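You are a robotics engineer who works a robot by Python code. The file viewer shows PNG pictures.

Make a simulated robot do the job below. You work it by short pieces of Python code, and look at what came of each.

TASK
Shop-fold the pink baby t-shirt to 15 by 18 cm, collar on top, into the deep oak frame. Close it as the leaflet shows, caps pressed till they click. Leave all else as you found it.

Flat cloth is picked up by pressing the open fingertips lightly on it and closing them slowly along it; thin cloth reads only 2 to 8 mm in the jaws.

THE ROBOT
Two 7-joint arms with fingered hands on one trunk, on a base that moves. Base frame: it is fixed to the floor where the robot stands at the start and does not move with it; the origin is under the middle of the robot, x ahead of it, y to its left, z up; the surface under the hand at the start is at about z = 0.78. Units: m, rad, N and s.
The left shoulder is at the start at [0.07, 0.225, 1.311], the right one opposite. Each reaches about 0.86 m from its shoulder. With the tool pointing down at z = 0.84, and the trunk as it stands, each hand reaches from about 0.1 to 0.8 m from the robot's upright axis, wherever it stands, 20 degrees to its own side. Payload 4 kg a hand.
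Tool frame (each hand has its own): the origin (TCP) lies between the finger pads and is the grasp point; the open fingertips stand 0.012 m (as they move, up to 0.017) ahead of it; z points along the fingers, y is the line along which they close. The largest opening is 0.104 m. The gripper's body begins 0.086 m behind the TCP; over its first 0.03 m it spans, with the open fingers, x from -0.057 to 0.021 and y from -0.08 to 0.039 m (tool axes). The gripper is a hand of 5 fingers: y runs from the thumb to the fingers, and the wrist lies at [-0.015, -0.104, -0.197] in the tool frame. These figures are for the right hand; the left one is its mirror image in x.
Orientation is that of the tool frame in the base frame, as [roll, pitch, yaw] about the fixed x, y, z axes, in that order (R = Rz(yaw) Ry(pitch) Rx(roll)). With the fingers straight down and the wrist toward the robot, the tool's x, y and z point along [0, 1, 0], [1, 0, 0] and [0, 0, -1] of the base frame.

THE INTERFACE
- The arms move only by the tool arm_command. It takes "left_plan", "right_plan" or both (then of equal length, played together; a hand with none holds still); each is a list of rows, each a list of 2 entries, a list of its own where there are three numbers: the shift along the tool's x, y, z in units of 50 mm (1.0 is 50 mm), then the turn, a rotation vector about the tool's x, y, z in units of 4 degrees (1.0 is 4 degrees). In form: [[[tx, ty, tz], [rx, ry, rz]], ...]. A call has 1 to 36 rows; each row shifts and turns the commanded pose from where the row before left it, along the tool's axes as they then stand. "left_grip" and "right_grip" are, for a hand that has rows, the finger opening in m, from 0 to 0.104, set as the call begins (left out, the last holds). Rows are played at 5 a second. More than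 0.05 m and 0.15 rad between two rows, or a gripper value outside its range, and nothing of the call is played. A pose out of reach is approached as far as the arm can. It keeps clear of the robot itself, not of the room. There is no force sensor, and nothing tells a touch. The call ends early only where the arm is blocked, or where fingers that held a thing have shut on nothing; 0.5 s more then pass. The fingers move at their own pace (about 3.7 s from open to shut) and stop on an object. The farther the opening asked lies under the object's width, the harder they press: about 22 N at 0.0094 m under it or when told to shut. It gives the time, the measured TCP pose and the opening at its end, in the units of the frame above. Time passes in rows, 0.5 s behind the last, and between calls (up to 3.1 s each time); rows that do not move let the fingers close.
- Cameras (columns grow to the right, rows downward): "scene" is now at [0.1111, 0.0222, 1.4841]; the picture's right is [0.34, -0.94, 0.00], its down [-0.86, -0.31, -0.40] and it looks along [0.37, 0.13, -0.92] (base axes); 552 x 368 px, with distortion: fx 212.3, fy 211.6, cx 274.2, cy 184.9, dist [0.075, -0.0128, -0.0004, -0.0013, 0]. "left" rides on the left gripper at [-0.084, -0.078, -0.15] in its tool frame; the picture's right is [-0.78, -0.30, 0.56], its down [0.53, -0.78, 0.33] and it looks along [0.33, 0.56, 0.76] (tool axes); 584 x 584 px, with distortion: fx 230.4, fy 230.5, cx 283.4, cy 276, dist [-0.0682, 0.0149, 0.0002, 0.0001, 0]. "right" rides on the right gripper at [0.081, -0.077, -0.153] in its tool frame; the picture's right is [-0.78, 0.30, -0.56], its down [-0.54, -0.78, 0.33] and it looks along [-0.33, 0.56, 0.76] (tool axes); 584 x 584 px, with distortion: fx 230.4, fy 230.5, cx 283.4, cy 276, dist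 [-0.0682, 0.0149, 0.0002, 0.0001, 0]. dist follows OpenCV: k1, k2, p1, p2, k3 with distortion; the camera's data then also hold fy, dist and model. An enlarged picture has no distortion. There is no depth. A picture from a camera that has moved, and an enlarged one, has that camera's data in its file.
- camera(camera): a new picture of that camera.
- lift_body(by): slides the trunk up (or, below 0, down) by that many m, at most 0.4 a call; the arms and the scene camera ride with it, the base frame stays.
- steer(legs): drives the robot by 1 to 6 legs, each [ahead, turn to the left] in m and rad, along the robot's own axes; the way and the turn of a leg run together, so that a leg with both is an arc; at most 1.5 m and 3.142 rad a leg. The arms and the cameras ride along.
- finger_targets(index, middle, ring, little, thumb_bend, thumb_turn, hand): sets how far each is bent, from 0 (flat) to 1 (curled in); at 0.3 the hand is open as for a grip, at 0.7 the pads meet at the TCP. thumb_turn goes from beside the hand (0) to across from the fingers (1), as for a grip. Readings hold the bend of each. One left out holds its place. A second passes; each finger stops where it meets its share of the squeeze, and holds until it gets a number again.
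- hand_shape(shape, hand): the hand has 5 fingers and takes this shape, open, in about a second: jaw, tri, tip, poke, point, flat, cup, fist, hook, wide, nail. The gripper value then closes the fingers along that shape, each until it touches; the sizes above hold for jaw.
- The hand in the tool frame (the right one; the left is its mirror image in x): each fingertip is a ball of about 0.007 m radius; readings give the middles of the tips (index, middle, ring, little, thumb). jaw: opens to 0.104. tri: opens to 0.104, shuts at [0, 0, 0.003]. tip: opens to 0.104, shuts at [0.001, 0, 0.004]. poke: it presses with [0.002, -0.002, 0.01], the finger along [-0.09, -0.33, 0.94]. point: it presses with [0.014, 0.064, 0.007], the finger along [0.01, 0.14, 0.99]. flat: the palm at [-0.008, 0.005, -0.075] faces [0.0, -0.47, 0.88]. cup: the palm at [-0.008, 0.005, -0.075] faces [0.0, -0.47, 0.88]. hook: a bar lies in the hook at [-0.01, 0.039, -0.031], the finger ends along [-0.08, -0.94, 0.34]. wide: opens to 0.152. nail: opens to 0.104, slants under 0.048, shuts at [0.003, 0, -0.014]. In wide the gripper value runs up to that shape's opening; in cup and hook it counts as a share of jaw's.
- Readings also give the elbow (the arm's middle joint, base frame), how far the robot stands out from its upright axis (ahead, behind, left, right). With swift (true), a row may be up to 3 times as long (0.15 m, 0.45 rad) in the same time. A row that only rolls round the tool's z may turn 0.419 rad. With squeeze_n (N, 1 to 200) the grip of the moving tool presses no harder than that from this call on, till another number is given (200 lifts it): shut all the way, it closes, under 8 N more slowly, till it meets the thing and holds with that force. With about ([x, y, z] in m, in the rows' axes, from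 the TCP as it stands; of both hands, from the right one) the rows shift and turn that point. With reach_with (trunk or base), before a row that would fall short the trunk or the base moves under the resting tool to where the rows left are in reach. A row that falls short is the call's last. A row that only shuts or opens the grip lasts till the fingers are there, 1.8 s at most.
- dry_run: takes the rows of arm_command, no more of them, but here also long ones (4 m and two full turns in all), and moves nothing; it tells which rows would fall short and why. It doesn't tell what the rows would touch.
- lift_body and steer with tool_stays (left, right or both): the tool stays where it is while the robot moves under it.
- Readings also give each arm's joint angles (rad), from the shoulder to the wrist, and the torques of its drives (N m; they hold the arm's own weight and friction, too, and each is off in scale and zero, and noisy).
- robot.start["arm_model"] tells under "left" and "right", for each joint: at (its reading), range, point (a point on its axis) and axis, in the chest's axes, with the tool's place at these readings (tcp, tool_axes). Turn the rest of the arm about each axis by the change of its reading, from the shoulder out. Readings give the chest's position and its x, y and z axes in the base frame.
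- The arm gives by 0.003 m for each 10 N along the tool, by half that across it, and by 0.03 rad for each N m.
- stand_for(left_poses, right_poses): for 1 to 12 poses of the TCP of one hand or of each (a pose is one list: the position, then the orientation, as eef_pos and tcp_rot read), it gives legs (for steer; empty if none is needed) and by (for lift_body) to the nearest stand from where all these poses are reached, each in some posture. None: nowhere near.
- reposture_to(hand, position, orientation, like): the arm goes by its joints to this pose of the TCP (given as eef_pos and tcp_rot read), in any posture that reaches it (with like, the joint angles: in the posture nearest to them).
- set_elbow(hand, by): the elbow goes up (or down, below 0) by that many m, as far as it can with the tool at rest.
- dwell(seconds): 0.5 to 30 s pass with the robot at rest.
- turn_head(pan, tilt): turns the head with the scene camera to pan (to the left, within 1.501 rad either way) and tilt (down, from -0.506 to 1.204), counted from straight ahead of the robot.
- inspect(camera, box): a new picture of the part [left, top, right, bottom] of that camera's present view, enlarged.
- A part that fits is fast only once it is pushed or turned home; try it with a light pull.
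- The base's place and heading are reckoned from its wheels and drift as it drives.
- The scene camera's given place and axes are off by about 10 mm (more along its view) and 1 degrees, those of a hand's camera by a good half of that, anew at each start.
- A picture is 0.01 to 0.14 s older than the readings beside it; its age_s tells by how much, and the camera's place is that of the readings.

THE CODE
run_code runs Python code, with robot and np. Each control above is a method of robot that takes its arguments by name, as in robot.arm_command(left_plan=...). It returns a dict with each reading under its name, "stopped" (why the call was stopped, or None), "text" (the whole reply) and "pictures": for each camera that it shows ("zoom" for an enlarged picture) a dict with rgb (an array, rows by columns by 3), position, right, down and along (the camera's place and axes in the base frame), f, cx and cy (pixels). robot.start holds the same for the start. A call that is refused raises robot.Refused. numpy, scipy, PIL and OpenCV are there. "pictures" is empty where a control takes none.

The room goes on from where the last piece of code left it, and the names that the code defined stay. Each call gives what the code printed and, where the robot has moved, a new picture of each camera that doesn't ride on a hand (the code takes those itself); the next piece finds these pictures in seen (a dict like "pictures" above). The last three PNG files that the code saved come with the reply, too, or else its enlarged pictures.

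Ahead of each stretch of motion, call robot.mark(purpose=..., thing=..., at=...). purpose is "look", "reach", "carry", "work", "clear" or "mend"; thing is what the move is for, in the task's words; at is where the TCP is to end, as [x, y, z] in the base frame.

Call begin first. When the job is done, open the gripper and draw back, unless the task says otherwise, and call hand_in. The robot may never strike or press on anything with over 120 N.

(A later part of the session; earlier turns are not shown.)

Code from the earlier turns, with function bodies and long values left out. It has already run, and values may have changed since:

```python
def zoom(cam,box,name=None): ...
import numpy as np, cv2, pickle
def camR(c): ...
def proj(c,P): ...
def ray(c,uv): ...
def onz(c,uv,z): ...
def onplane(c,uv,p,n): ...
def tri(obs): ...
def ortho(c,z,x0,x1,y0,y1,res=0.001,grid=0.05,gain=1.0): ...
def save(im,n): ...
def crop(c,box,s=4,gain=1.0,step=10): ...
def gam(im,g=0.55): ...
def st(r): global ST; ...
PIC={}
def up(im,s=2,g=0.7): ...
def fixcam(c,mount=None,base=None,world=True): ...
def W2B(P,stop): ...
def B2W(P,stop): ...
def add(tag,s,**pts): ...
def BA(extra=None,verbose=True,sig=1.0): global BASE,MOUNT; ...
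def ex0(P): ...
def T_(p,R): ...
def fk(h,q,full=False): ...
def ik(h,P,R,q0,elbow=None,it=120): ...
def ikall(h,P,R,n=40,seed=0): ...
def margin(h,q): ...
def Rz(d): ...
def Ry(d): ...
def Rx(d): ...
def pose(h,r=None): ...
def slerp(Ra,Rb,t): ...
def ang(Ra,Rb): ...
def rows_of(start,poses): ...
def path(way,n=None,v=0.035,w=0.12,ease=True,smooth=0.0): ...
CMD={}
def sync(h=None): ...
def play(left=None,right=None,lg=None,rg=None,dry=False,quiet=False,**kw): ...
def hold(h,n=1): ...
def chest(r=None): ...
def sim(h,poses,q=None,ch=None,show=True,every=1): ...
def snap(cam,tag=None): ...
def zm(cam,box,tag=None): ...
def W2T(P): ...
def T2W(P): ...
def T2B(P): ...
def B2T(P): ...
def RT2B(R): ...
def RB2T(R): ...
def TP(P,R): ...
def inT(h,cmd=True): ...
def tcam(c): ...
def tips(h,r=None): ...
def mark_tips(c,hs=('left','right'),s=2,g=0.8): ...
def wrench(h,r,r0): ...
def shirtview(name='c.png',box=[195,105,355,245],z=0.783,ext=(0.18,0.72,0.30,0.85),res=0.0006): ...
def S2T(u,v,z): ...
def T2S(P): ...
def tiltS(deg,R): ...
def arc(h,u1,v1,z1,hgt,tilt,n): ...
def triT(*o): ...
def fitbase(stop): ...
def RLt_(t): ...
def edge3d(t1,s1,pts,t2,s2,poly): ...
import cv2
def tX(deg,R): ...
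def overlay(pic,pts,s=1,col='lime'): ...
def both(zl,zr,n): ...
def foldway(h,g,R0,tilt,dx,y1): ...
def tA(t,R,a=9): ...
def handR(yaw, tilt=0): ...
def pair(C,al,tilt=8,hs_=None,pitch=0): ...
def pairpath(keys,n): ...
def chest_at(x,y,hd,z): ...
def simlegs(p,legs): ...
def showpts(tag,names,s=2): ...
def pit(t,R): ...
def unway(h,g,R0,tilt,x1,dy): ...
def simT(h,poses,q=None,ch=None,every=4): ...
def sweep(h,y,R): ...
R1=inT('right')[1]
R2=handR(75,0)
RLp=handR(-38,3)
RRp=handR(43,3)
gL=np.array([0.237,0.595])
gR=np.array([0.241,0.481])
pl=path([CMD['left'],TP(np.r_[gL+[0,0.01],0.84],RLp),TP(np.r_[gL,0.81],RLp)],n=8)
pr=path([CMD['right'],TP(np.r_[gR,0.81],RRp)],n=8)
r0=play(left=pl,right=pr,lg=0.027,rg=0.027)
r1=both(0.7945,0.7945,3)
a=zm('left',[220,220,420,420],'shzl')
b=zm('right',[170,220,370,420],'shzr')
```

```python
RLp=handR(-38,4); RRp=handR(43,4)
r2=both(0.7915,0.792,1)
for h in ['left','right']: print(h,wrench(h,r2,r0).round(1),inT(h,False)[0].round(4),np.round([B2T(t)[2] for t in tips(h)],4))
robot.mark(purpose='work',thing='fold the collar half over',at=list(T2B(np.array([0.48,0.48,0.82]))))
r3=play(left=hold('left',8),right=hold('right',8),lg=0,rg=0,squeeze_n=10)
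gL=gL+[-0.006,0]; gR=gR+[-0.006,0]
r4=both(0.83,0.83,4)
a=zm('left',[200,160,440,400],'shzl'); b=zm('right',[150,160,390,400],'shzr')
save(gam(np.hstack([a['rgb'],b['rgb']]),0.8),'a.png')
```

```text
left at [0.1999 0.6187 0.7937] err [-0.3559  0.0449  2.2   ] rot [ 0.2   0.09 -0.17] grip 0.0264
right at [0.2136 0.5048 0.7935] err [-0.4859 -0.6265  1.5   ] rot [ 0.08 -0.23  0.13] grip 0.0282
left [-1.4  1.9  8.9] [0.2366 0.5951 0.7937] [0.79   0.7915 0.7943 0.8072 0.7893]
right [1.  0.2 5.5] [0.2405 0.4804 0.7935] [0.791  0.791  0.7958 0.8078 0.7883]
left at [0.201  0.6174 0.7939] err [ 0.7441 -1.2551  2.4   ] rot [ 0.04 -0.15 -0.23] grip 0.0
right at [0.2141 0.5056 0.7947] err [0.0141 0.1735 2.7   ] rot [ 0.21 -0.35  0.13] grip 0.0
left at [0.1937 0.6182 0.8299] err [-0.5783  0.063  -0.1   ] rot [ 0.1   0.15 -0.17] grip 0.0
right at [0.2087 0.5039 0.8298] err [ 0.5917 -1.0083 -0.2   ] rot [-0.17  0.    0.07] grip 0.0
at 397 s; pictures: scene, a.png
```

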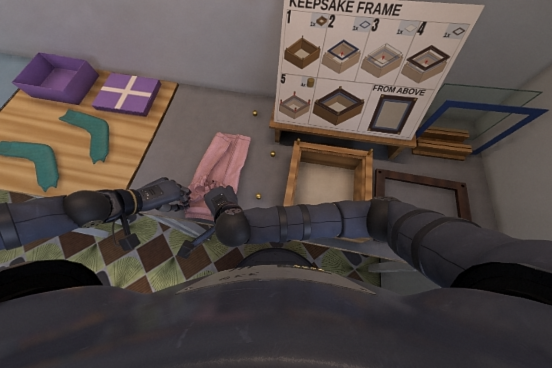

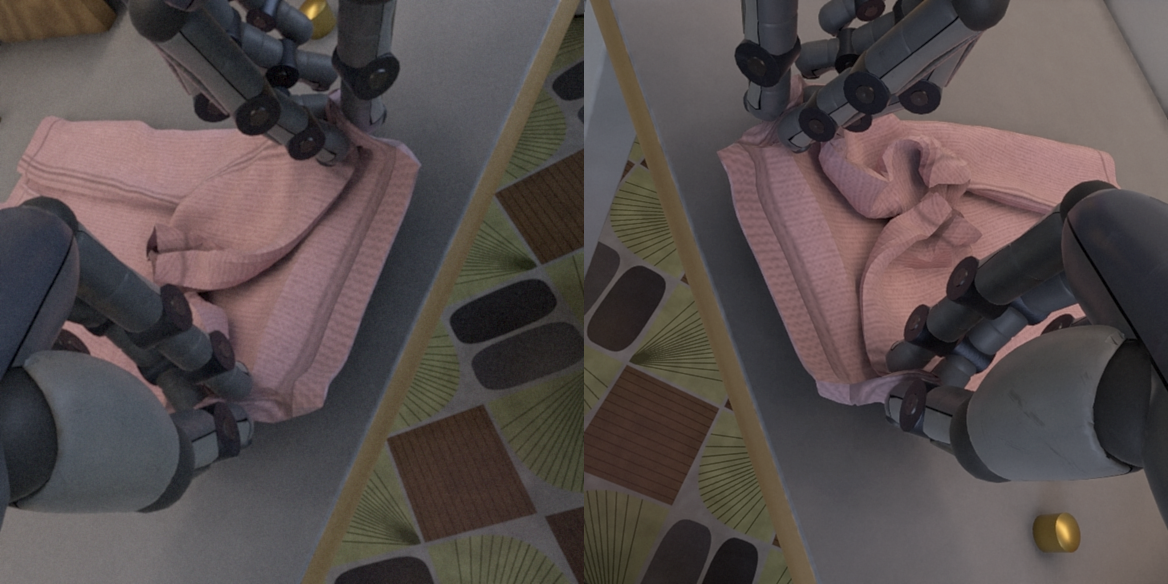

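```python
def fway(h,g,R0,keys):
    return [CMD[h]]+[TP(np.array([x,g[1]+dy,z]),pit(t,R0)) for x,dy,z,t in keys]
keys=[(0.205,0,0.875,0),(0.215,0,0.90,0),(0.27,0,0.905,-4),(0.35,-0.002,0.89,-10),(0.42,-0.004,0.86,-16)]
FL=path(fway('left',gL,RLp,keys),n=17); FR=path(fway('right',gR,RRp,keys),n=17)
play(left=FL,right=FR,dry=True)
r=play(left=FL,right=FR)
a=snap('left','hf_l'); b=snap('right','hf_r')
save(gam(np.hstack([a['rgb'],b['rgb']]),0.8),'a.png')
PIC['c_s']=shirtview(box=[160,95,300,235],z=0.79,ext=(0.18,0.60,0.35,0.70),res=0.0005)
```

```text
every row is in reach
left fingertips at the last pose, as now bent (base frame): [[0.382, 0.622, 0.855], [0.394, 0.635, 0.852], [0.397, 0.654, 0.855], [0.408, 0.667, 0.864], [0.375, 0.635, 0.857]]
right fingertips at the last pose, as now bent (base frame): [[0.391, 0.526, 0.855], [0.404, 0.513, 0.853], [0.413, 0.497, 0.853], [0.426, 0.488, 0.863], [0.387, 0.511, 0.856]]
left at [0.3829 0.6313 0.8597] err [-0.0176  0.8261 -0.3   ] rot [-0.06  0.18 -0.14] grip 0.0
right at [0.3931 0.5163 0.8589] err [ 0.3374 -0.5998 -1.1   ] rot [0.2  0.19 0.16] grip 0.0
at 401 s; pictures: scene, a.png, c.png
```

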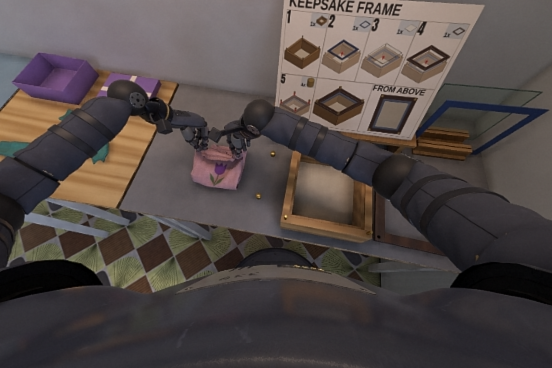

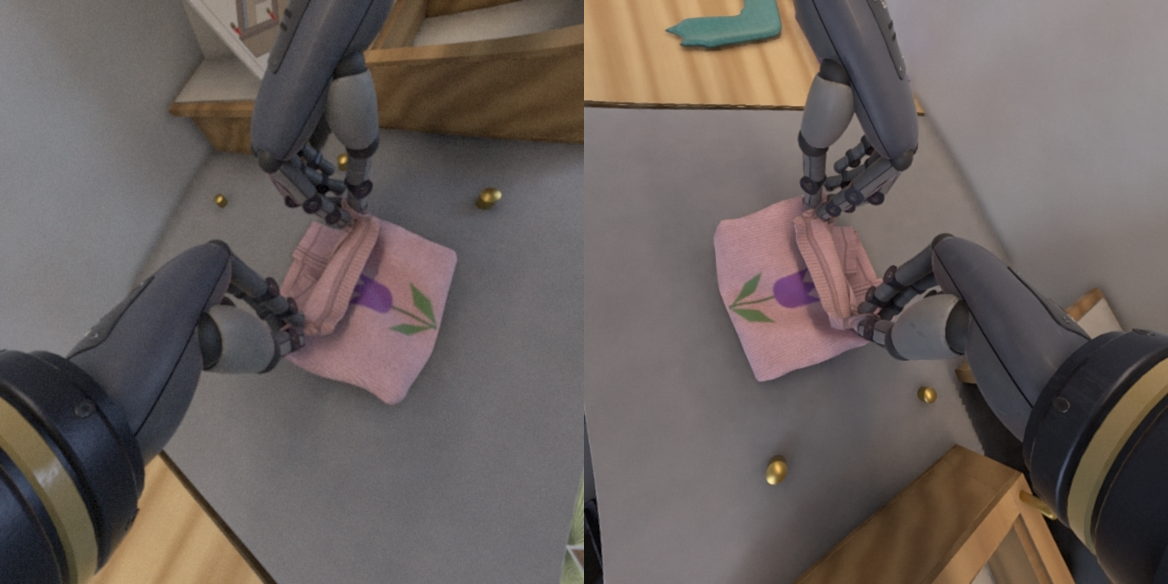

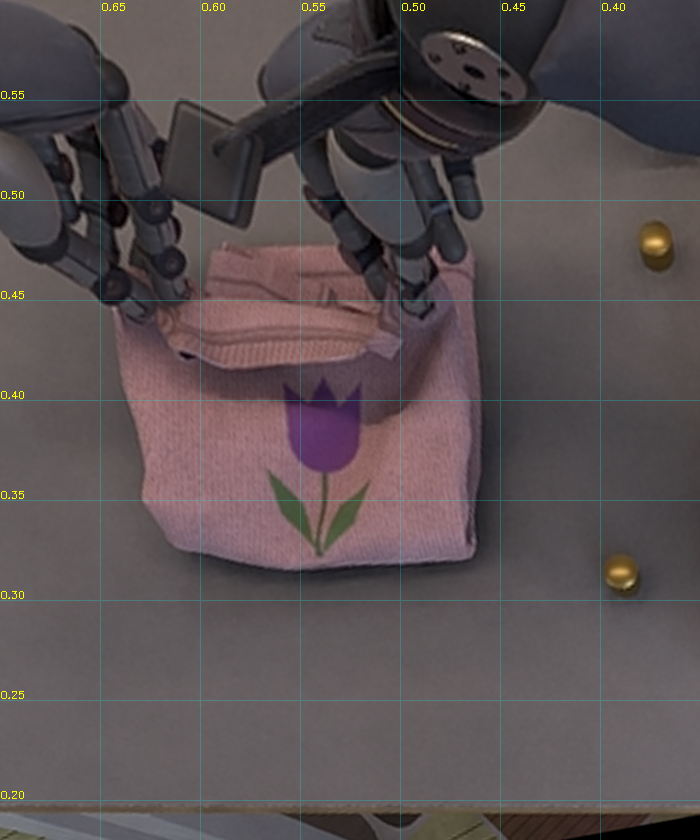

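```python
keys=[(0.436,-0.004,0.835,-22),(0.445,-0.004,0.812,-24)]
FL=path(fway('left',gL,RLp,keys),n=5); FR=path(fway('right',gR,RRp,keys),n=5)
r=play(left=FL,right=FR)
keys=[(0.447,-0.004,0.818,-16)]
FL=path(fway('left',gL,RLp,keys),n=6); FR=path(fway('right',gR,RRp,keys),n=6)
r=play(left=FL,right=FR,lg=0.036,rg=0.036)
a=zm('left',[240,170,480,410],'hf_l'); b=zm('right',[110,170,350,410],'hf_r')
save(gam(np.hstack([a['rgb'],b['rgb']]),0.8),'a.png')
PIC['c_s']=shirtview(box=[175,120,265,200],z=0.805,ext=(0.28,0.54,0.42,0.66),res=0.0003)
for h in ['left','right']: print(h,np.round([B2T(t) for t in tips(h)],4))
```

```text
left at [0.4079 0.6328 0.8116] err [ 0.0758  0.1671 -0.4   ] rot [ 0.12 -0.14 -0.18] grip 0.0
right at [0.4182 0.5182 0.8117] err [ 0.5308 -0.8588 -0.3   ] rot [ 0.09 -0.33 -0.02] grip 0.0
left at [0.4093 0.6333 0.8171] err [-0.5167  0.4944 -0.9   ] rot [ 0.03  0.32 -0.23] grip 0.0368
right at [0.4203 0.5183 0.8175] err [ 0.6383 -0.9315 -0.5   ] rot [-0.03 -0.14 -0.02] grip 0.0334
left [[0.4609 0.5711 0.8102]
 [0.4719 0.5848 0.8087]
 [0.4826 0.5971 0.808 ]
 [0.4954 0.6081 0.817 ]
 [0.4255 0.6078 0.8178]]
right [[0.4608 0.4966 0.8105]
 [0.4725 0.4852 0.8084]
 [0.4841 0.4726 0.8088]
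 [0.4976 0.4629 0.8173]
 [0.4284 0.4589 0.818 ]]
at 404 s; pictures: scene, a.png, c.png
```

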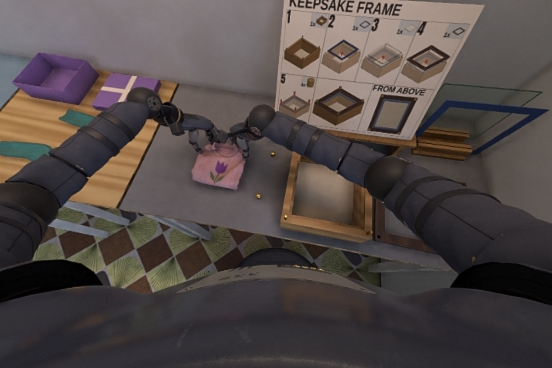

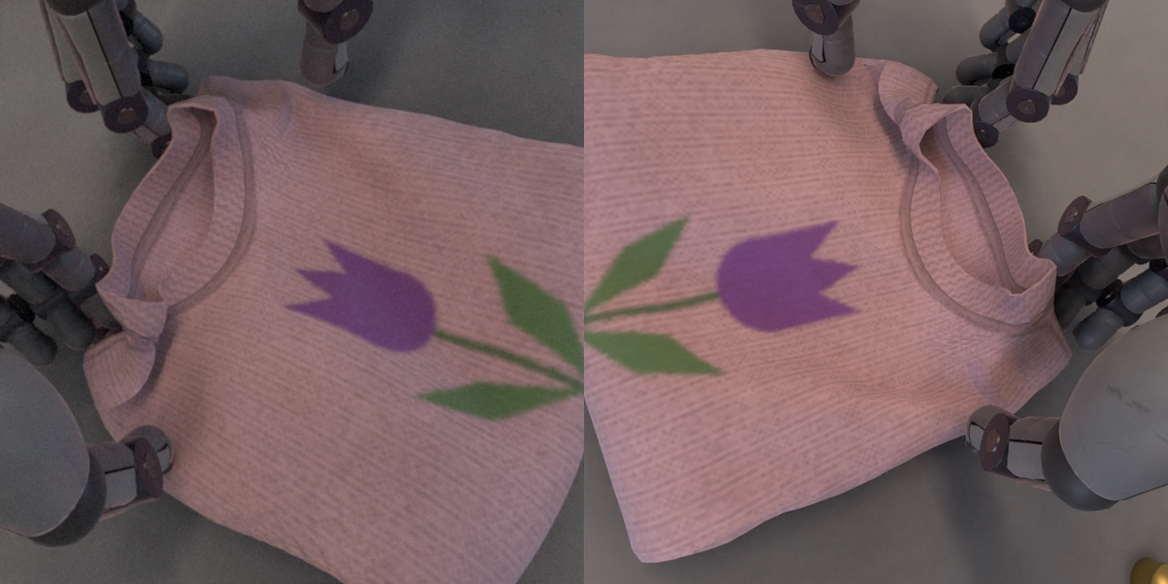

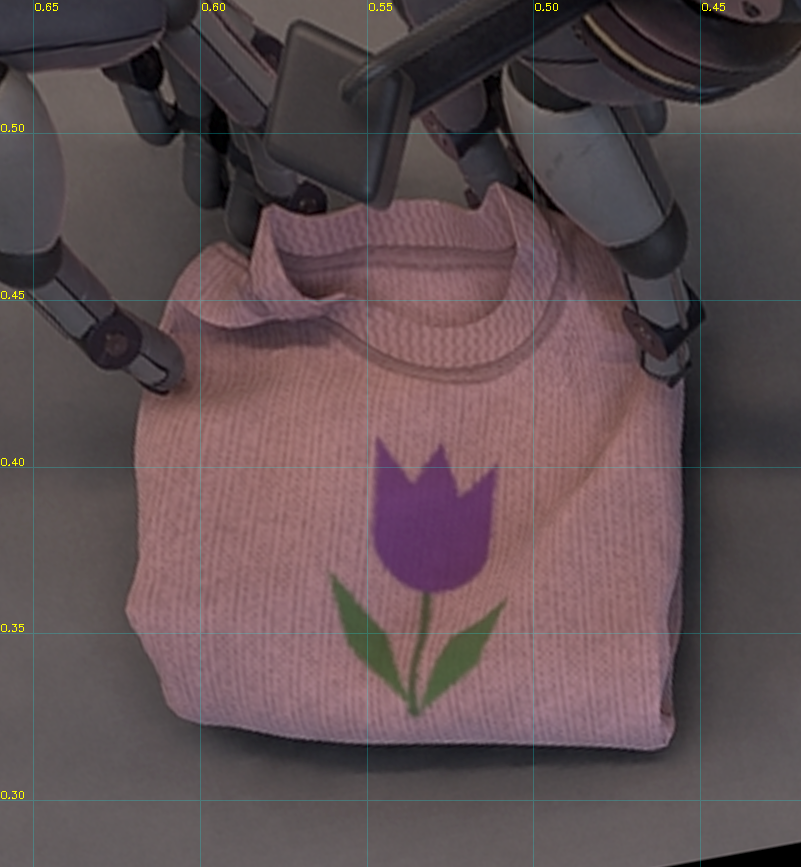

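```python
robot.mark(purpose='work',thing='brush the collar flat',at=list(T2B(np.array([0.49,0.59,0.84]))))
FL=path(fway('left',gL,RLp,[(0.468,-0.010,0.816,-10),(0.492,-0.012,0.816,-6),(0.495,-0.008,0.85,0)]),n=9)
FR=path(fway('right',gR,RRp,[(0.468,-0.010,0.824,-10),(0.488,-0.014,0.832,-6),(0.49,-0.016,0.85,0)]),n=9)
r=play(left=FL,right=FR)
a=snap('left','hf_l'); b=snap('right','hf_r')
save(gam(np.hstack([a['rgb'],b['rgb']]),0.8),'a.png')
PIC['c_s']=shirtview(box=[175,115,270,200],z=0.805,ext=(0.28,0.54,0.42,0.66),res=0.0003)
```

```text
left at [0.4574 0.6332 0.8499] err [-0.5829  0.2342 -0.1   ] rot [ 0.01  0.22 -0.29] grip 0.0368
right at [0.4638 0.5099 0.8492] err [ 0.2626 -1.0898 -0.8   ] rot [-0.02  0.17 -0.04] grip 0.0334
at 406 s; pictures: scene, a.png, c.png
```

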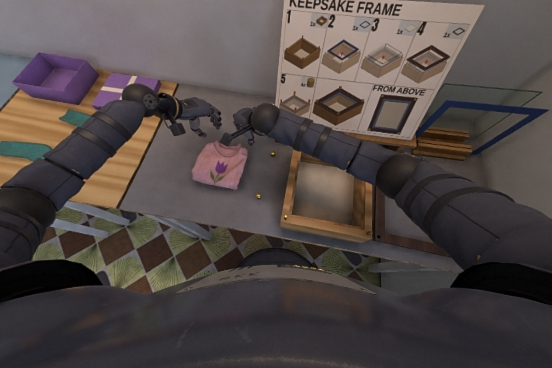

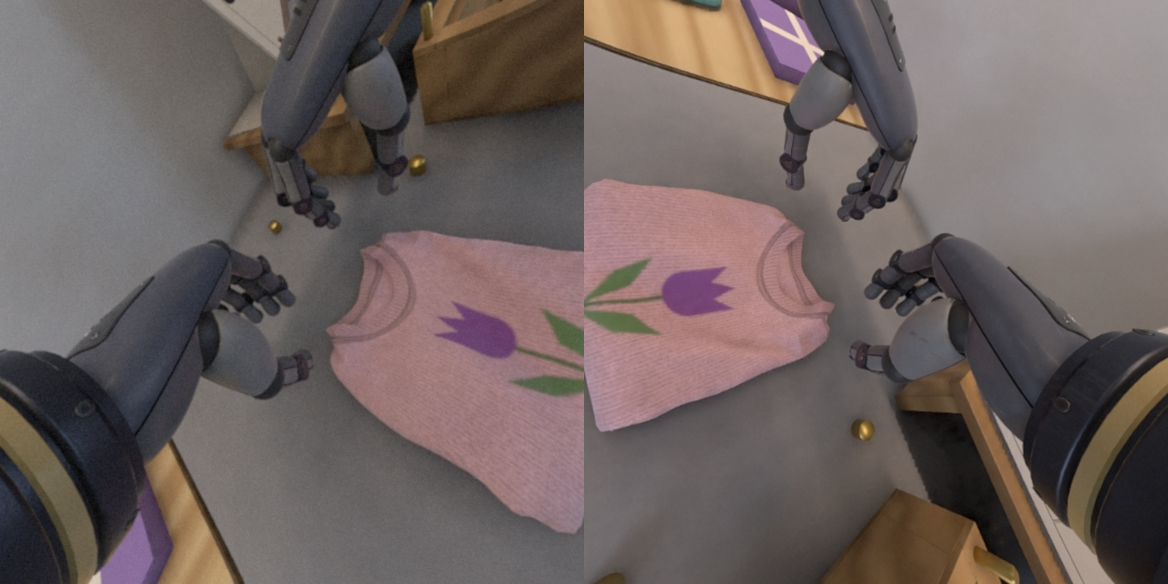

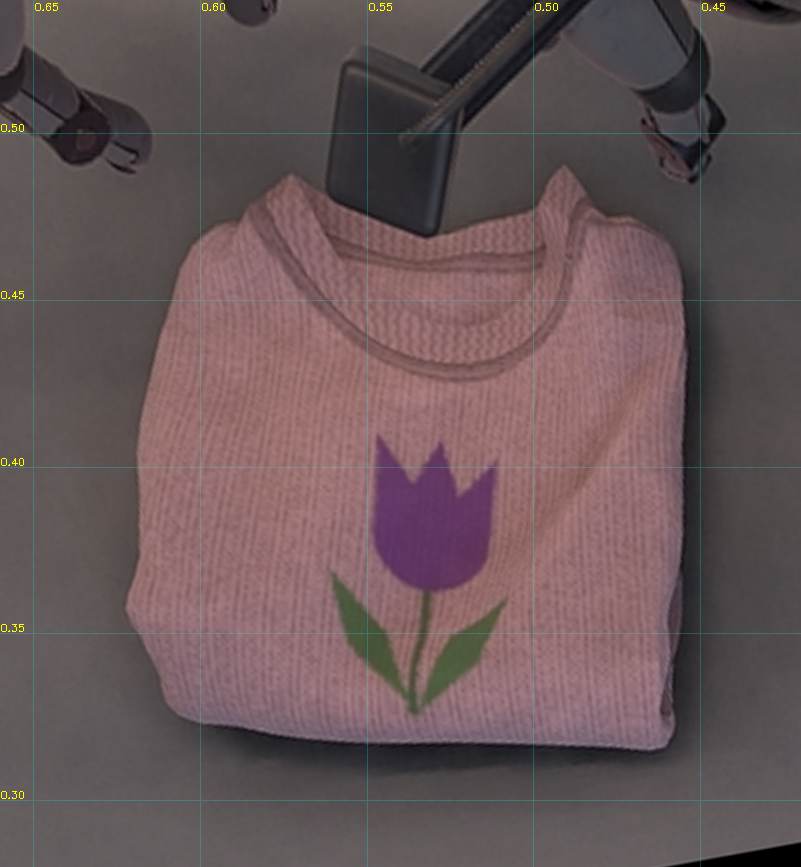

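```python
cs=PIC['c_s']
def featT(P_ortho_xy,z=0.805): return proj(tcam(cs),np.r_[P_ortho_xy,z])
def tri2(xy,uvl,uvr):
    uv=featT(xy); return triT(('c_s',1,tuple(uv)),('hf_l',1,uvl),('hf_r',1,uvr))
def o2xy(u,v): return np.array([0.54-v*0.0003,0.66-u*0.0003])
print('tulip mid tip',tri2(o2xy(442,442),(439,317),(727-584,281)))
print('tulip bottom',tri2(o2xy(427,592),(515,349),(662-584,295)))
print('left leaf',tri2(o2xy(331,571),(509,380),(652-584,259)))
print('right leaf',tri2(o2xy(507,598),(542,309),(660-584,333)))
print('collar L',tri2(o2xy(291,175),(326,332),(803-584,233)))
print('collar R',tri2(o2xy(565,166),(360,250),(835-584,306)))
print(tcam(cs)['position'],tcam('hf_l')['position'],tcam('hf_r')['position'])
save(gam(np.hstack([ortho(tcam('hf_l'),0.805,0.28,0.52,0.43,0.65,res=0.0003),ortho(tcam('hf_r'),0.80,0.28,0.52,0.43,0.65,res=0.0003)]),0.8),'a.png')
```

```text
tulip mid tip (array([0.408 , 0.5308, 0.8054]), [0.0033, 0.0016, 0.0038])
tulip bottom (array([0.3652, 0.534 , 0.8004]), [0.0008, 0.0005, 0.001])
left leaf (array([0.3647, 0.5553, 0.8159]), [0.0011, 0.0008, 0.0005])
right leaf (array([0.36  , 0.507 , 0.8081]), [0.0007, 0.0007, 0.0007])
collar L (array([0.4932, 0.577 , 0.795 ]), [0.0006, 0.0004, 0.0002])
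collar R (array([0.4918, 0.4905, 0.8031]), [0.0007, 0.0003, 0.0008])
[0.0868 0.2915 1.4354] [0.3845 0.5736 0.9992] [0.3692 0.4663 0.9965]
at 406 s; pictures: a.png
```

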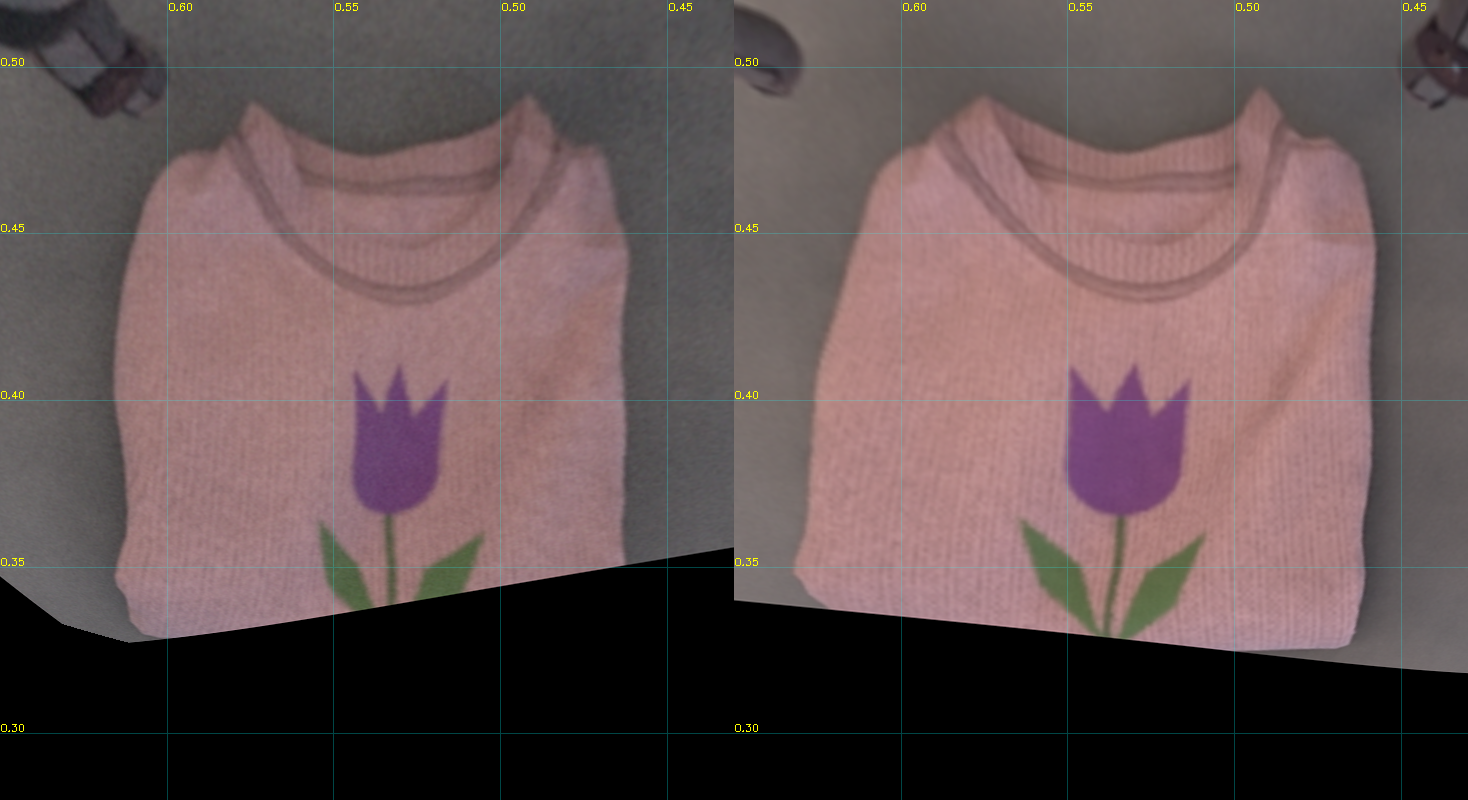

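```python
RLp=handR(-40,1); RRp=handR(44,1)
gL=np.array([0.458,0.589]); gR=np.array([0.459,0.4745])
robot.mark(purpose='reach',thing='shoulder corners of the folded t-shirt',at=list(T2B(np.r_[gR,0.794])))
pl=path([CMD['left'],TP(np.r_[gL+[0.003,0],0.83],RLp),TP(np.r_[gL,0.815],RLp)],n=6); pr=path([CMD['right'],TP(np.r_[gR+[0.003,0],0.83],RRp),TP(np.r_[gR,0.815],RRp)],n=6)
play(left=pl,right=pr,dry=True)
r0=play(left=pl,right=pr,lg=0.05,rg=0.05)
r1=both(0.7955,0.7955,3)
for h in ['left','right']: print(h,wrench(h,r1,r0).round(1),inT(h,False)[0].round(4),np.round([B2T(t) for t in tips(h)],4))
a=zm('left',[200,170,450,420],'shzl'); b=zm('right',[140,170,390,420],'shzr')
save(gam(np.hstack([a['rgb'],b['rgb']]),0.8),'a.png')
```

```text
every row is in reach
left fingertips at the last pose, as now bent (base frame): [[0.438, 0.613, 0.811], [0.447, 0.627, 0.812], [0.458, 0.64, 0.815], [0.467, 0.651, 0.827], [0.399, 0.647, 0.811]]
right fingertips at the last pose, as now bent (base frame): [[0.444, 0.539, 0.811], [0.457, 0.528, 0.811], [0.469, 0.517, 0.815], [0.482, 0.508, 0.827], [0.415, 0.497, 0.811]]
left at [0.4205 0.6322 0.8147] err [-0.4484  0.437  -0.3   ] rot [-0.07 -0.1   0.16] grip 0.0498
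right at [0.4319 0.5163 0.814 ] err [ 0.0672 -1.4771 -1.    ] rot [-0.09  0.23 -0.07] grip 0.0466
left at [0.4205 0.6318 0.7954] err [-0.4484  0.037  -0.1   ] rot [-0.07 -0.1   0.16] grip 0.0498
right at [0.4319 0.517  0.7959] err [ 0.0672 -0.7771  0.4   ] rot [ 0.08  0.08 -0.07] grip 0.0468
left [ 1.9 -0.2 -1.8] [0.4576 0.5891 0.7954] [[0.4781 0.5638 0.7922]
 [0.4891 0.5772 0.7922]
 [0.5014 0.5893 0.7956]
 [0.5102 0.5999 0.8081]
 [0.4323 0.6101 0.7914]]
right [1.2 1.7 0.3] [0.459  0.4737 0.7959] [[0.4779 0.4997 0.7921]
 [0.4907 0.488  0.7921]
 [0.5015 0.4753 0.7964]
 [0.513  0.466  0.8085]
 [0.4352 0.4515 0.7921]]
at 409 s; pictures: scene, a.png
```

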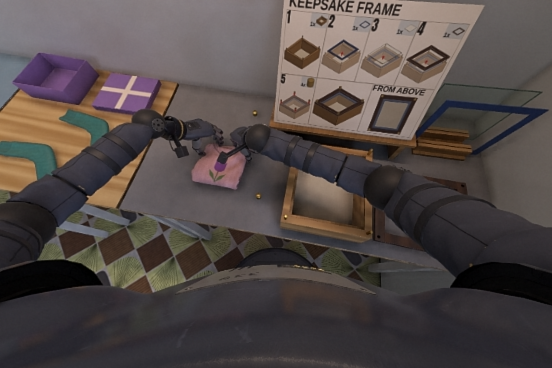

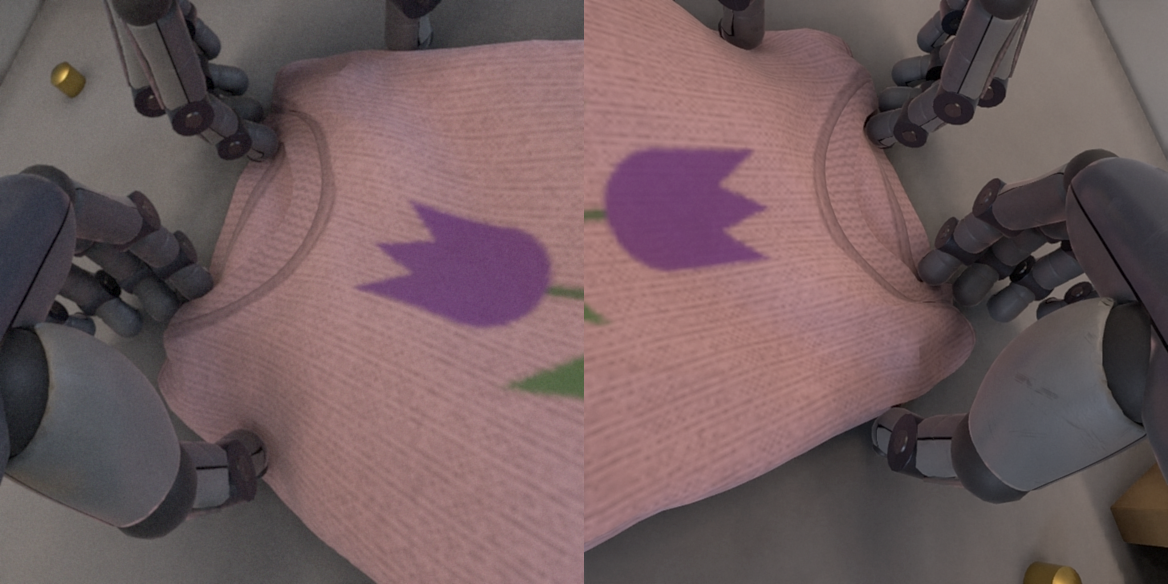

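```python
r2=both(0.7925,0.7925,1)
for h in ['left','right']: print(h,wrench(h,r2,r1).round(1),inT(h,False)[0].round(4),np.round([B2T(t)[2] for t in tips(h)],4))
robot.mark(purpose='work',thing='pinch the shoulder corners and hem together',at=list(T2B(np.r_[gR,0.794])))
gL=gL+[-0.002,-0.004]; gR=gR+[-0.002,0.003]
pl=path([CMD['left'],TP(np.r_[gL,0.7935],RLp)],n=8); pr=path([CMD['right'],TP(np.r_[gR,0.7935],RRp)],n=8)
r3=play(left=pl+[pl[-1]]*3,right=pr+[pr[-1]]*3,lg=0,rg=0,squeeze_n=10)
for h in ['left','right']: print(h,wrench(h,r3,r1).round(1))
a=zm('left',[200,170,450,420],'shzl'); b=zm('right',[140,170,390,420],'shzr')
save(gam(np.hstack([a['rgb'],b['rgb']]),0.8),'a.png')
```

```text
left at [0.4203 0.632  0.7934] err [-0.6484  0.237   0.9   ] rot [ 0.02 -0.17  0.16] grip 0.0504
right at [0.4319 0.5169 0.7938] err [ 0.0672 -0.8771  1.3   ] rot [ 0.29  0.05 -0.07] grip 0.0502
left [-1.2  0.3  3.1] [0.4574 0.5893 0.7934] [0.7902 0.7902 0.7936 0.8061 0.7897]
right [0.1 0.4 2.5] [0.459  0.4736 0.7938] [0.791  0.79   0.7943 0.8064 0.7899]
left at [0.4189 0.6275 0.7941] err [-0.4013 -0.1052  0.6   ] rot [-0.07 -0.1   0.16] grip 0.0
right at [0.4296 0.5197 0.7946] err [ 0.0188 -0.8932  1.1   ] rot [ 0.24  0.09 -0.07] grip 0.0
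left [-0.2 -0.5  3. ]
right [ 0.5 -0.3  2.6]
at 414 s; pictures: scene, a.png
```

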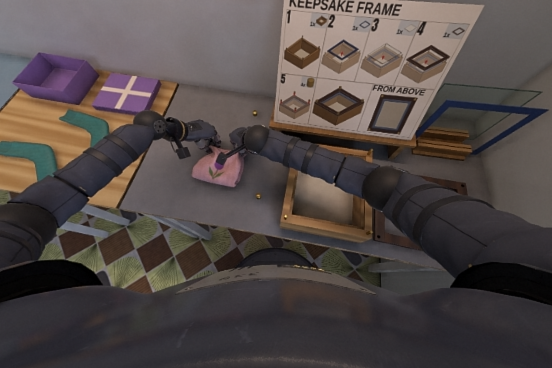

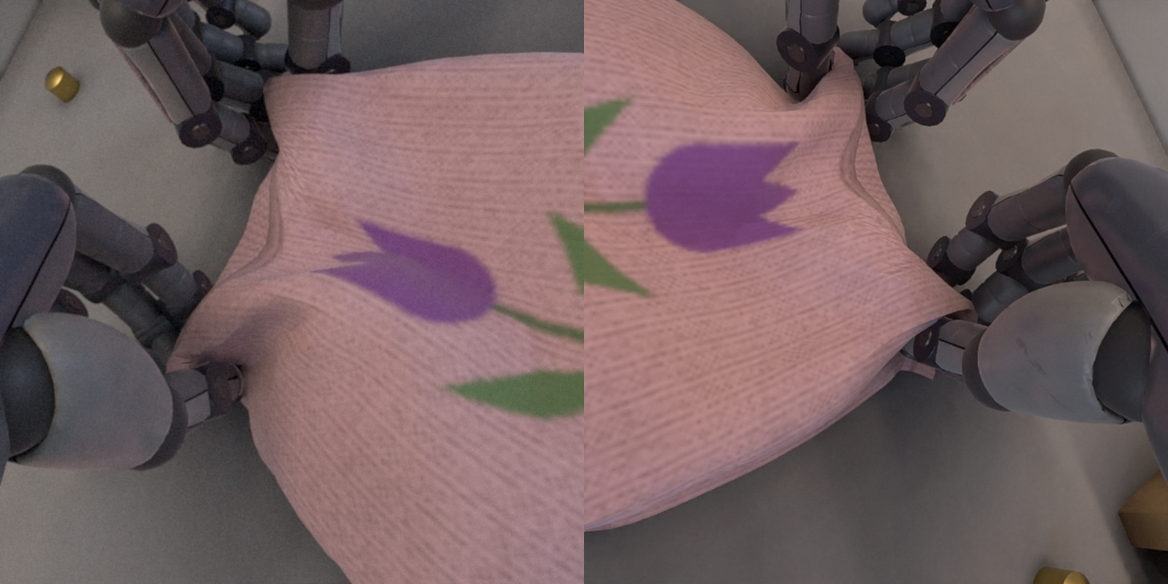

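```python
robot.mark(purpose='carry',thing='folded t-shirt to the oak frame',at=list(T2B(np.array([0.41,0.13,0.83]))))
gL=gL+[-0.012,0.002]; gR=gR+[-0.012,-0.002]
r4=both(0.855,0.855,6)
a=snap('left'); b=snap('right')
save(gam(np.hstack([a['rgb'],b['rgb']]),0.8),'a.png')
c=zm('scene',[180,110,270,200]); save(gam(cv2.resize(c['rgb'],None,fx=2,fy=2),0.8),'b.png')
```

```text
left at [0.407  0.6289 0.8542] err [-0.1734  0.3386 -0.8   ] rot [-0.07 -0.1   0.16] grip 0.0
right at [0.4174 0.516  0.8541] err [-0.3987 -1.5644 -0.9   ] rot [-0.01  0.16 -0.07] grip 0.0
at 416 s; pictures: scene, a.png, b.png
```

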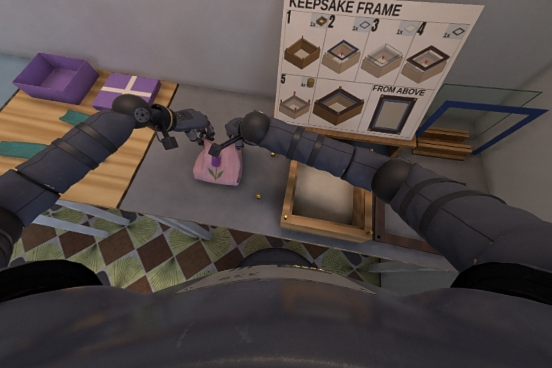

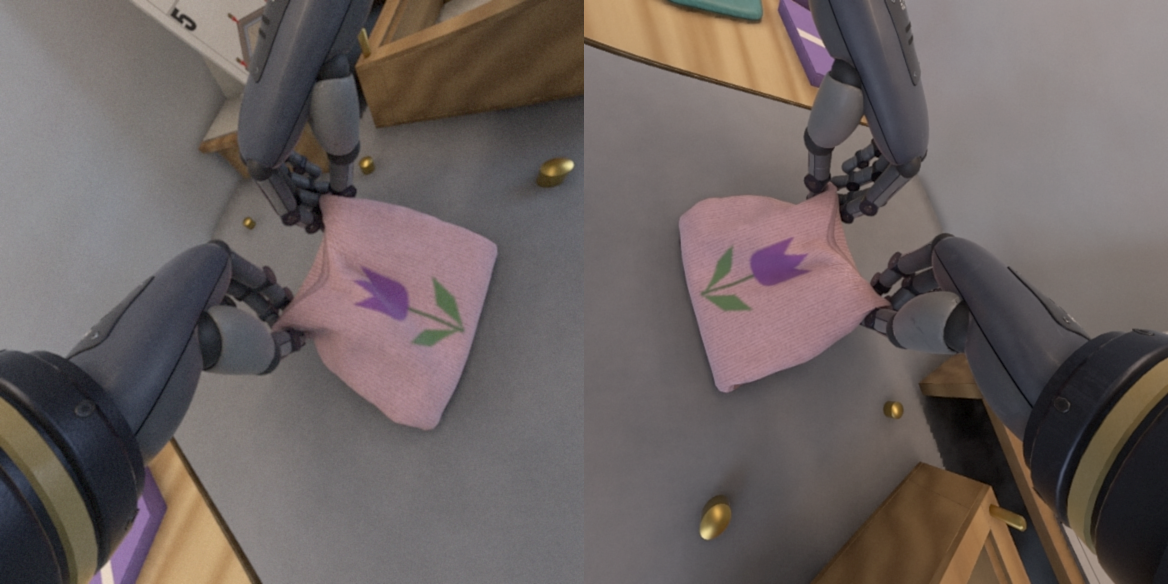

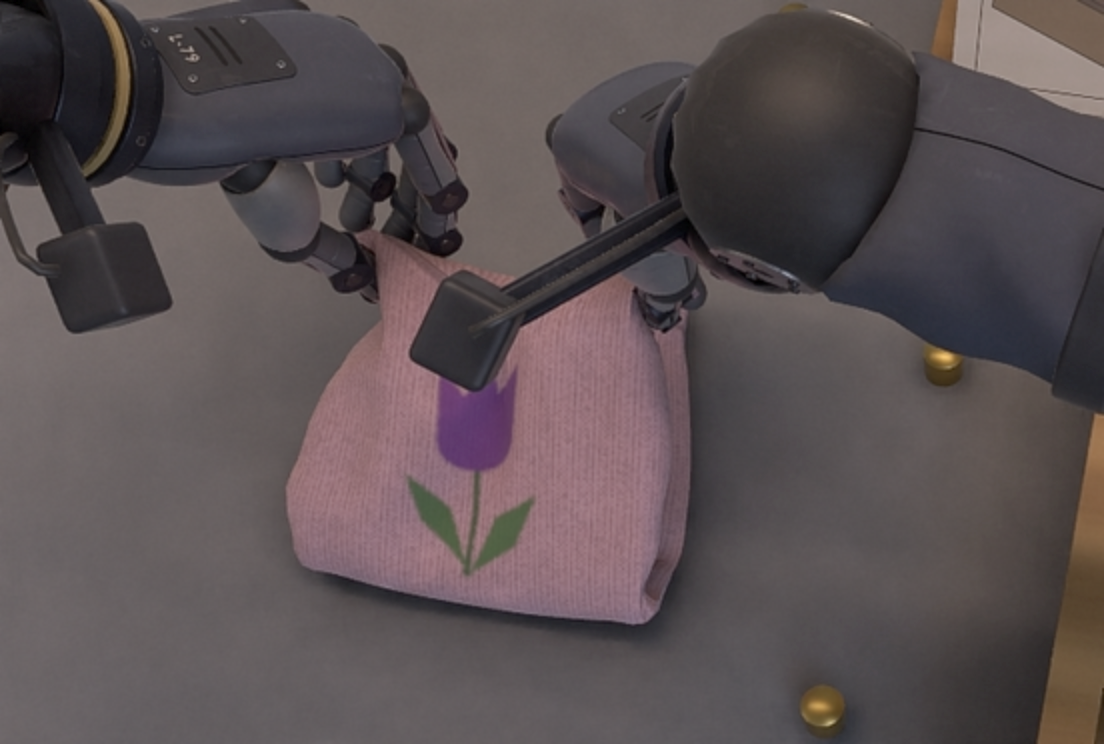

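```python
PIC['tmp']=c; cam=tcam(c)
for P in [(0.478,0.46,0.785),(0.43,0.459,0.785),(0.38,0.462,0.785),(0.455,0.46,0.845),(0.42,0.46,0.815),(0.478,0.595,0.785)]:
    print(P,(np.array(proj(cam,np.array(P)))*2).round(), np.array(proj(tcam(b),np.array(P))).round(), np.array(proj(tcam(a),np.array(P))).round())
c2=zm('scene',[222,135,252,190]); b2=zm('right',[110,270,330,420]); a2=zm('left',[230,170,450,440])
save(gam(cv2.resize(c2['rgb'],None,fx=2,fy=2),0.7),'b.png'); save(gam(np.hstack([a2['rgb'],b2['rgb']]),0.7),'a.png')
```

```text
(0.478, 0.46, 0.785) [742. 333.] [279. 334.] [343. 227.]
(0.43, 0.459, 0.785) [719. 429.] [243. 352.] [383. 231.]
(0.38, 0.462, 0.785) [683. 533.] [193. 370.] [435. 241.]
(0.455, 0.46, 0.845) [712. 299.] [296. 333.] [341. 196.]
(0.42, 0.46, 0.815) [701. 413.] [247. 352.] [386. 217.]
(0.478, 0.595, 0.785) [442. 286.] [240. 228.] [297. 334.]
at 416 s; pictures: b.png, a.png
```

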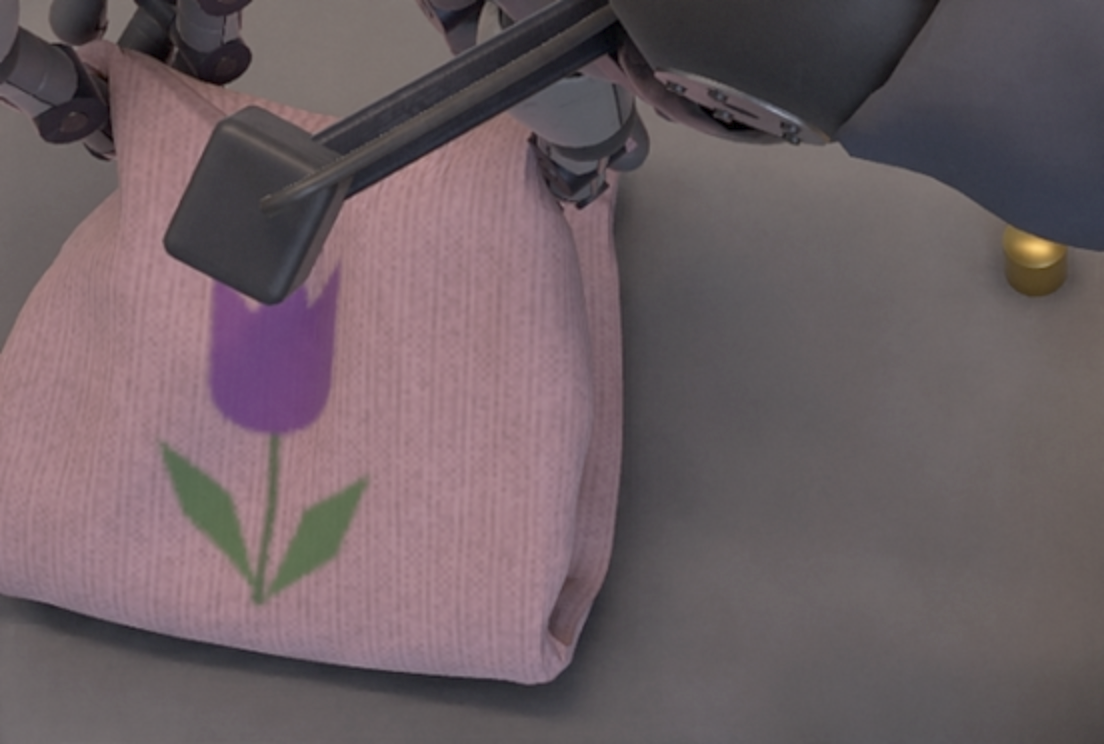

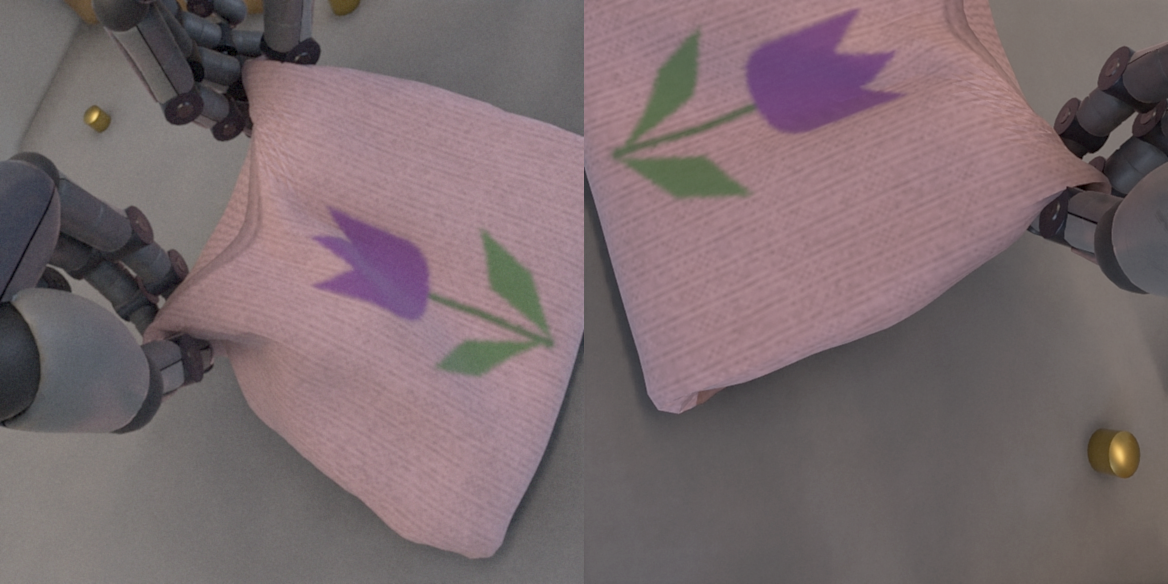

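```python
gL=gL+[-0.03,0]; gR=gR+[-0.03,0]
r4=both(0.885,0.885,4)
a=snap('left'); b=snap('right')
save(gam(np.hstack([a['rgb'],b['rgb']]),0.8),'a.png')
c=zm('scene',[180,110,270,200]); save(gam(cv2.resize(c['rgb'],None,fx=2,fy=2),0.8),'b.png')
```

```text
left at [0.3766 0.6266 0.885 ] err [-0.6855  0.6293 -0.    ] rot [ 0.02 -0.17  0.16] grip 0.0
right at [0.3874 0.5135 0.8845] err [-0.5108 -1.4736 -0.5   ] rot [ 0.08  0.08 -0.07] grip 0.0
at 417 s; pictures: scene, a.png, b.png
```

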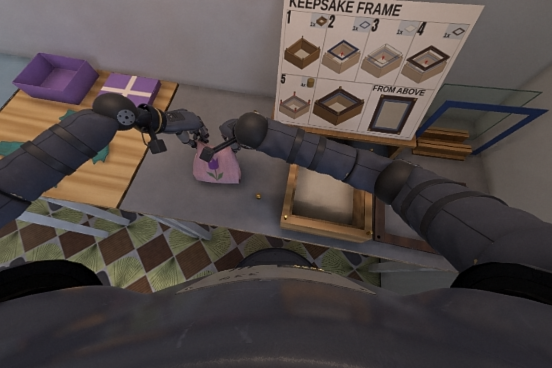

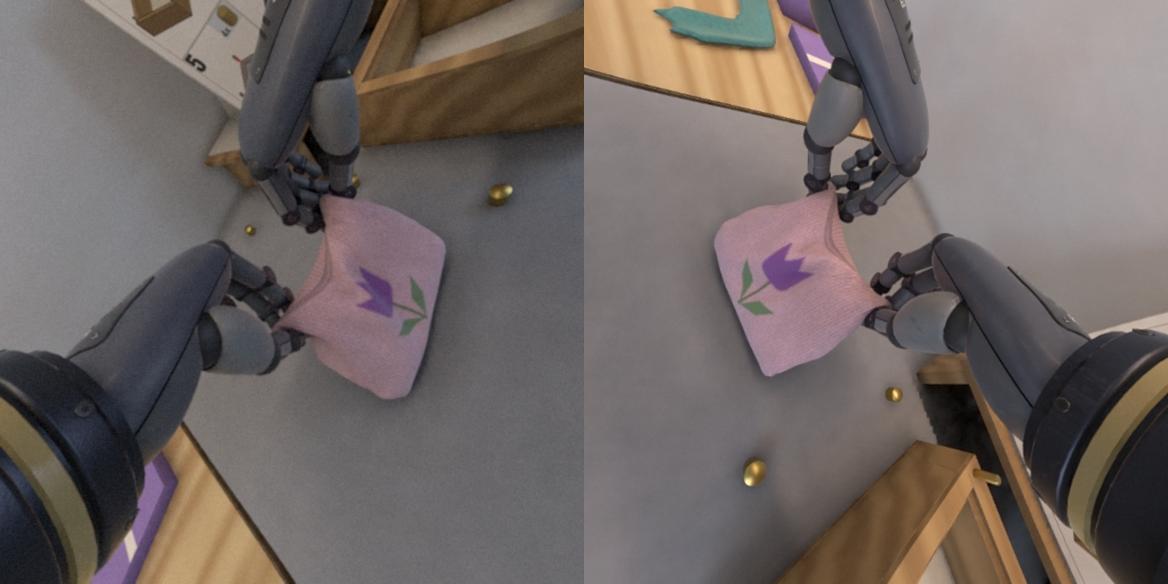

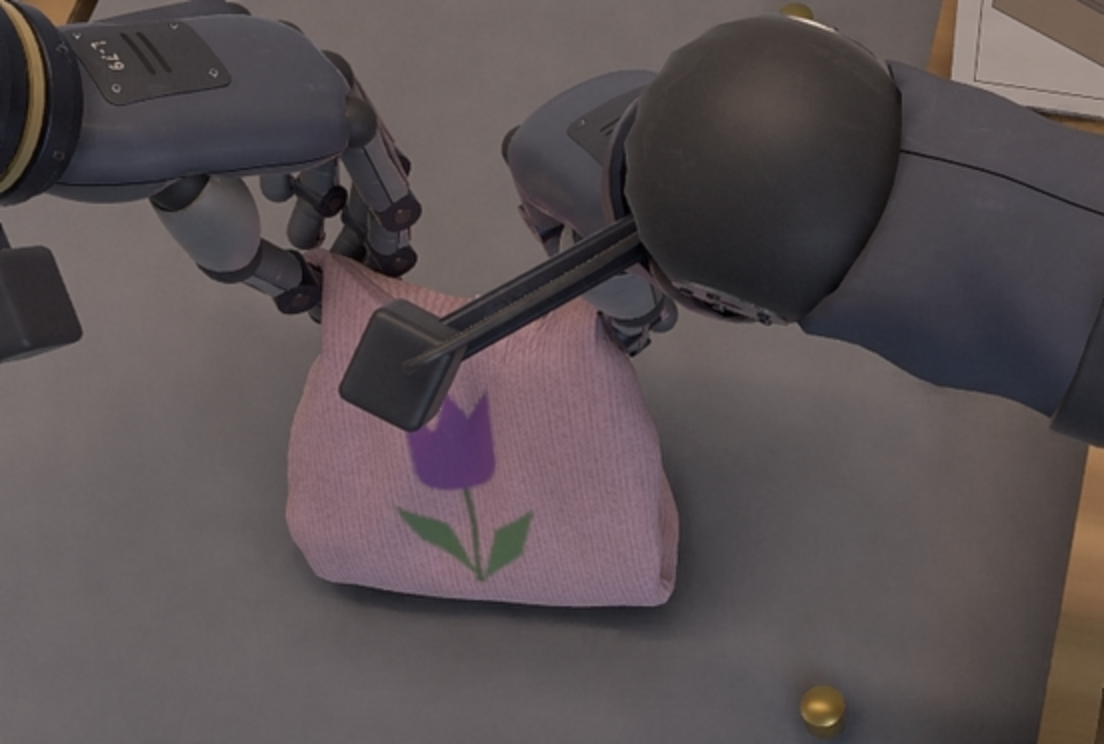

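```python
def pair2(x,y,z,hs_=0.0555,tilt=1,pitch=0,yl=-40,yr=44):
    return TP(np.array([x,y+hs_,z]),pit(pitch,handR(yl,tilt))),TP(np.array([x+0.001,y-hs_,z]),pit(pitch,handR(yr,tilt)))
def pp2(keys,n):
    w=[pair2(*k) for k in keys]
    return path([CMD['left']]+[a for a,b in w],n=n),path([CMD['right']]+[b for a,b in w],n=n)
print(inT('left')[0],inT('right')[0])
L,R=pp2([(0.385,0.531,0.96),(0.37,0.50,1.04),(0.35,0.36,1.06),(0.31,0.21,1.05),(0.29,0.181,1.035)],22)
_=simT('left',L,every=7); _=simT('right',R,every=7)
play(left=L,right=R,dry=True)
```

```text
[0.414 0.587 0.885] [0.415  0.4755 0.885 ]
l 0 e0.000 [ 0.44  0.96 -0.71  1.83  1.2  -0.91 -0.33] elb [0.05  0.783 1.107] wr [0.337 0.668 1.09 ]
l 7 e0.000 [ 0.62  1.07 -0.61  2.21  1.27 -1.2   0.02] elb [0.058 0.806 1.153] wr [0.295 0.623 1.237]
l 14 e0.000 [ 0.82  0.57 -0.91  2.38  0.86 -1.57  0.53] elb [0.184 0.706 1.095] wr [0.265 0.451 1.252]
l 21 e0.000 [ 0.83  0.15 -1.24  2.32  0.52 -1.74  0.8 ] elb [0.237 0.579 1.064] wr [0.217 0.317 1.23 ]
r 0 e0.000 [ 0.75  0.11 -1.24  1.65  0.31 -1.27  0.74] elb [0.304 0.085 1.042] wr [0.344 0.39  1.09 ]
r 7 e0.000 [ 0.88  0.14 -1.09  2.06  0.49 -1.72  0.79] elb [0.336 0.081 1.077] wr [0.302 0.346 1.237]
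r 14 e0.011 [ 0.66  0.55 -0.75  2.49  0.72 -1.78  0.66] elb [ 0.288 -0.064  1.062] wr [0.286 0.181 1.253]
r 21 e0.057 [-0.    0.5   0.2   2.49  1.02 -1.83 -0.06] elb [ 0.122 -0.094  0.993] wr [0.305 0.018 1.218]
right hand would fall short: row 15, 16, 17, 18, 19, 20, 21, 22 (row 15: joint 4 at its end (1 is at the shoulder); short by 0.015 m and 0.0 rad; the last pose is in reach with the trunk moved by 0.15 m; with reach_with the robot looks for a place from which the rows are in reach)
left fingertips at the last pose, as now bent (base frame): [[0.29, 0.254, 1.031], [0.296, 0.272, 1.03], [0.301, 0.289, 1.035], [0.311, 0.3, 1.047], [0.277, 0.271, 1.031]]
right fingertips at the last pose, as now bent (base frame): [[0.303, 0.172, 1.032], [0.306, 0.15, 1.029], [0.319, 0.14, 1.035], [0.33, 0.131, 1.047], [0.292, 0.158, 1.033]]
at 417 s; pictures: scene
```

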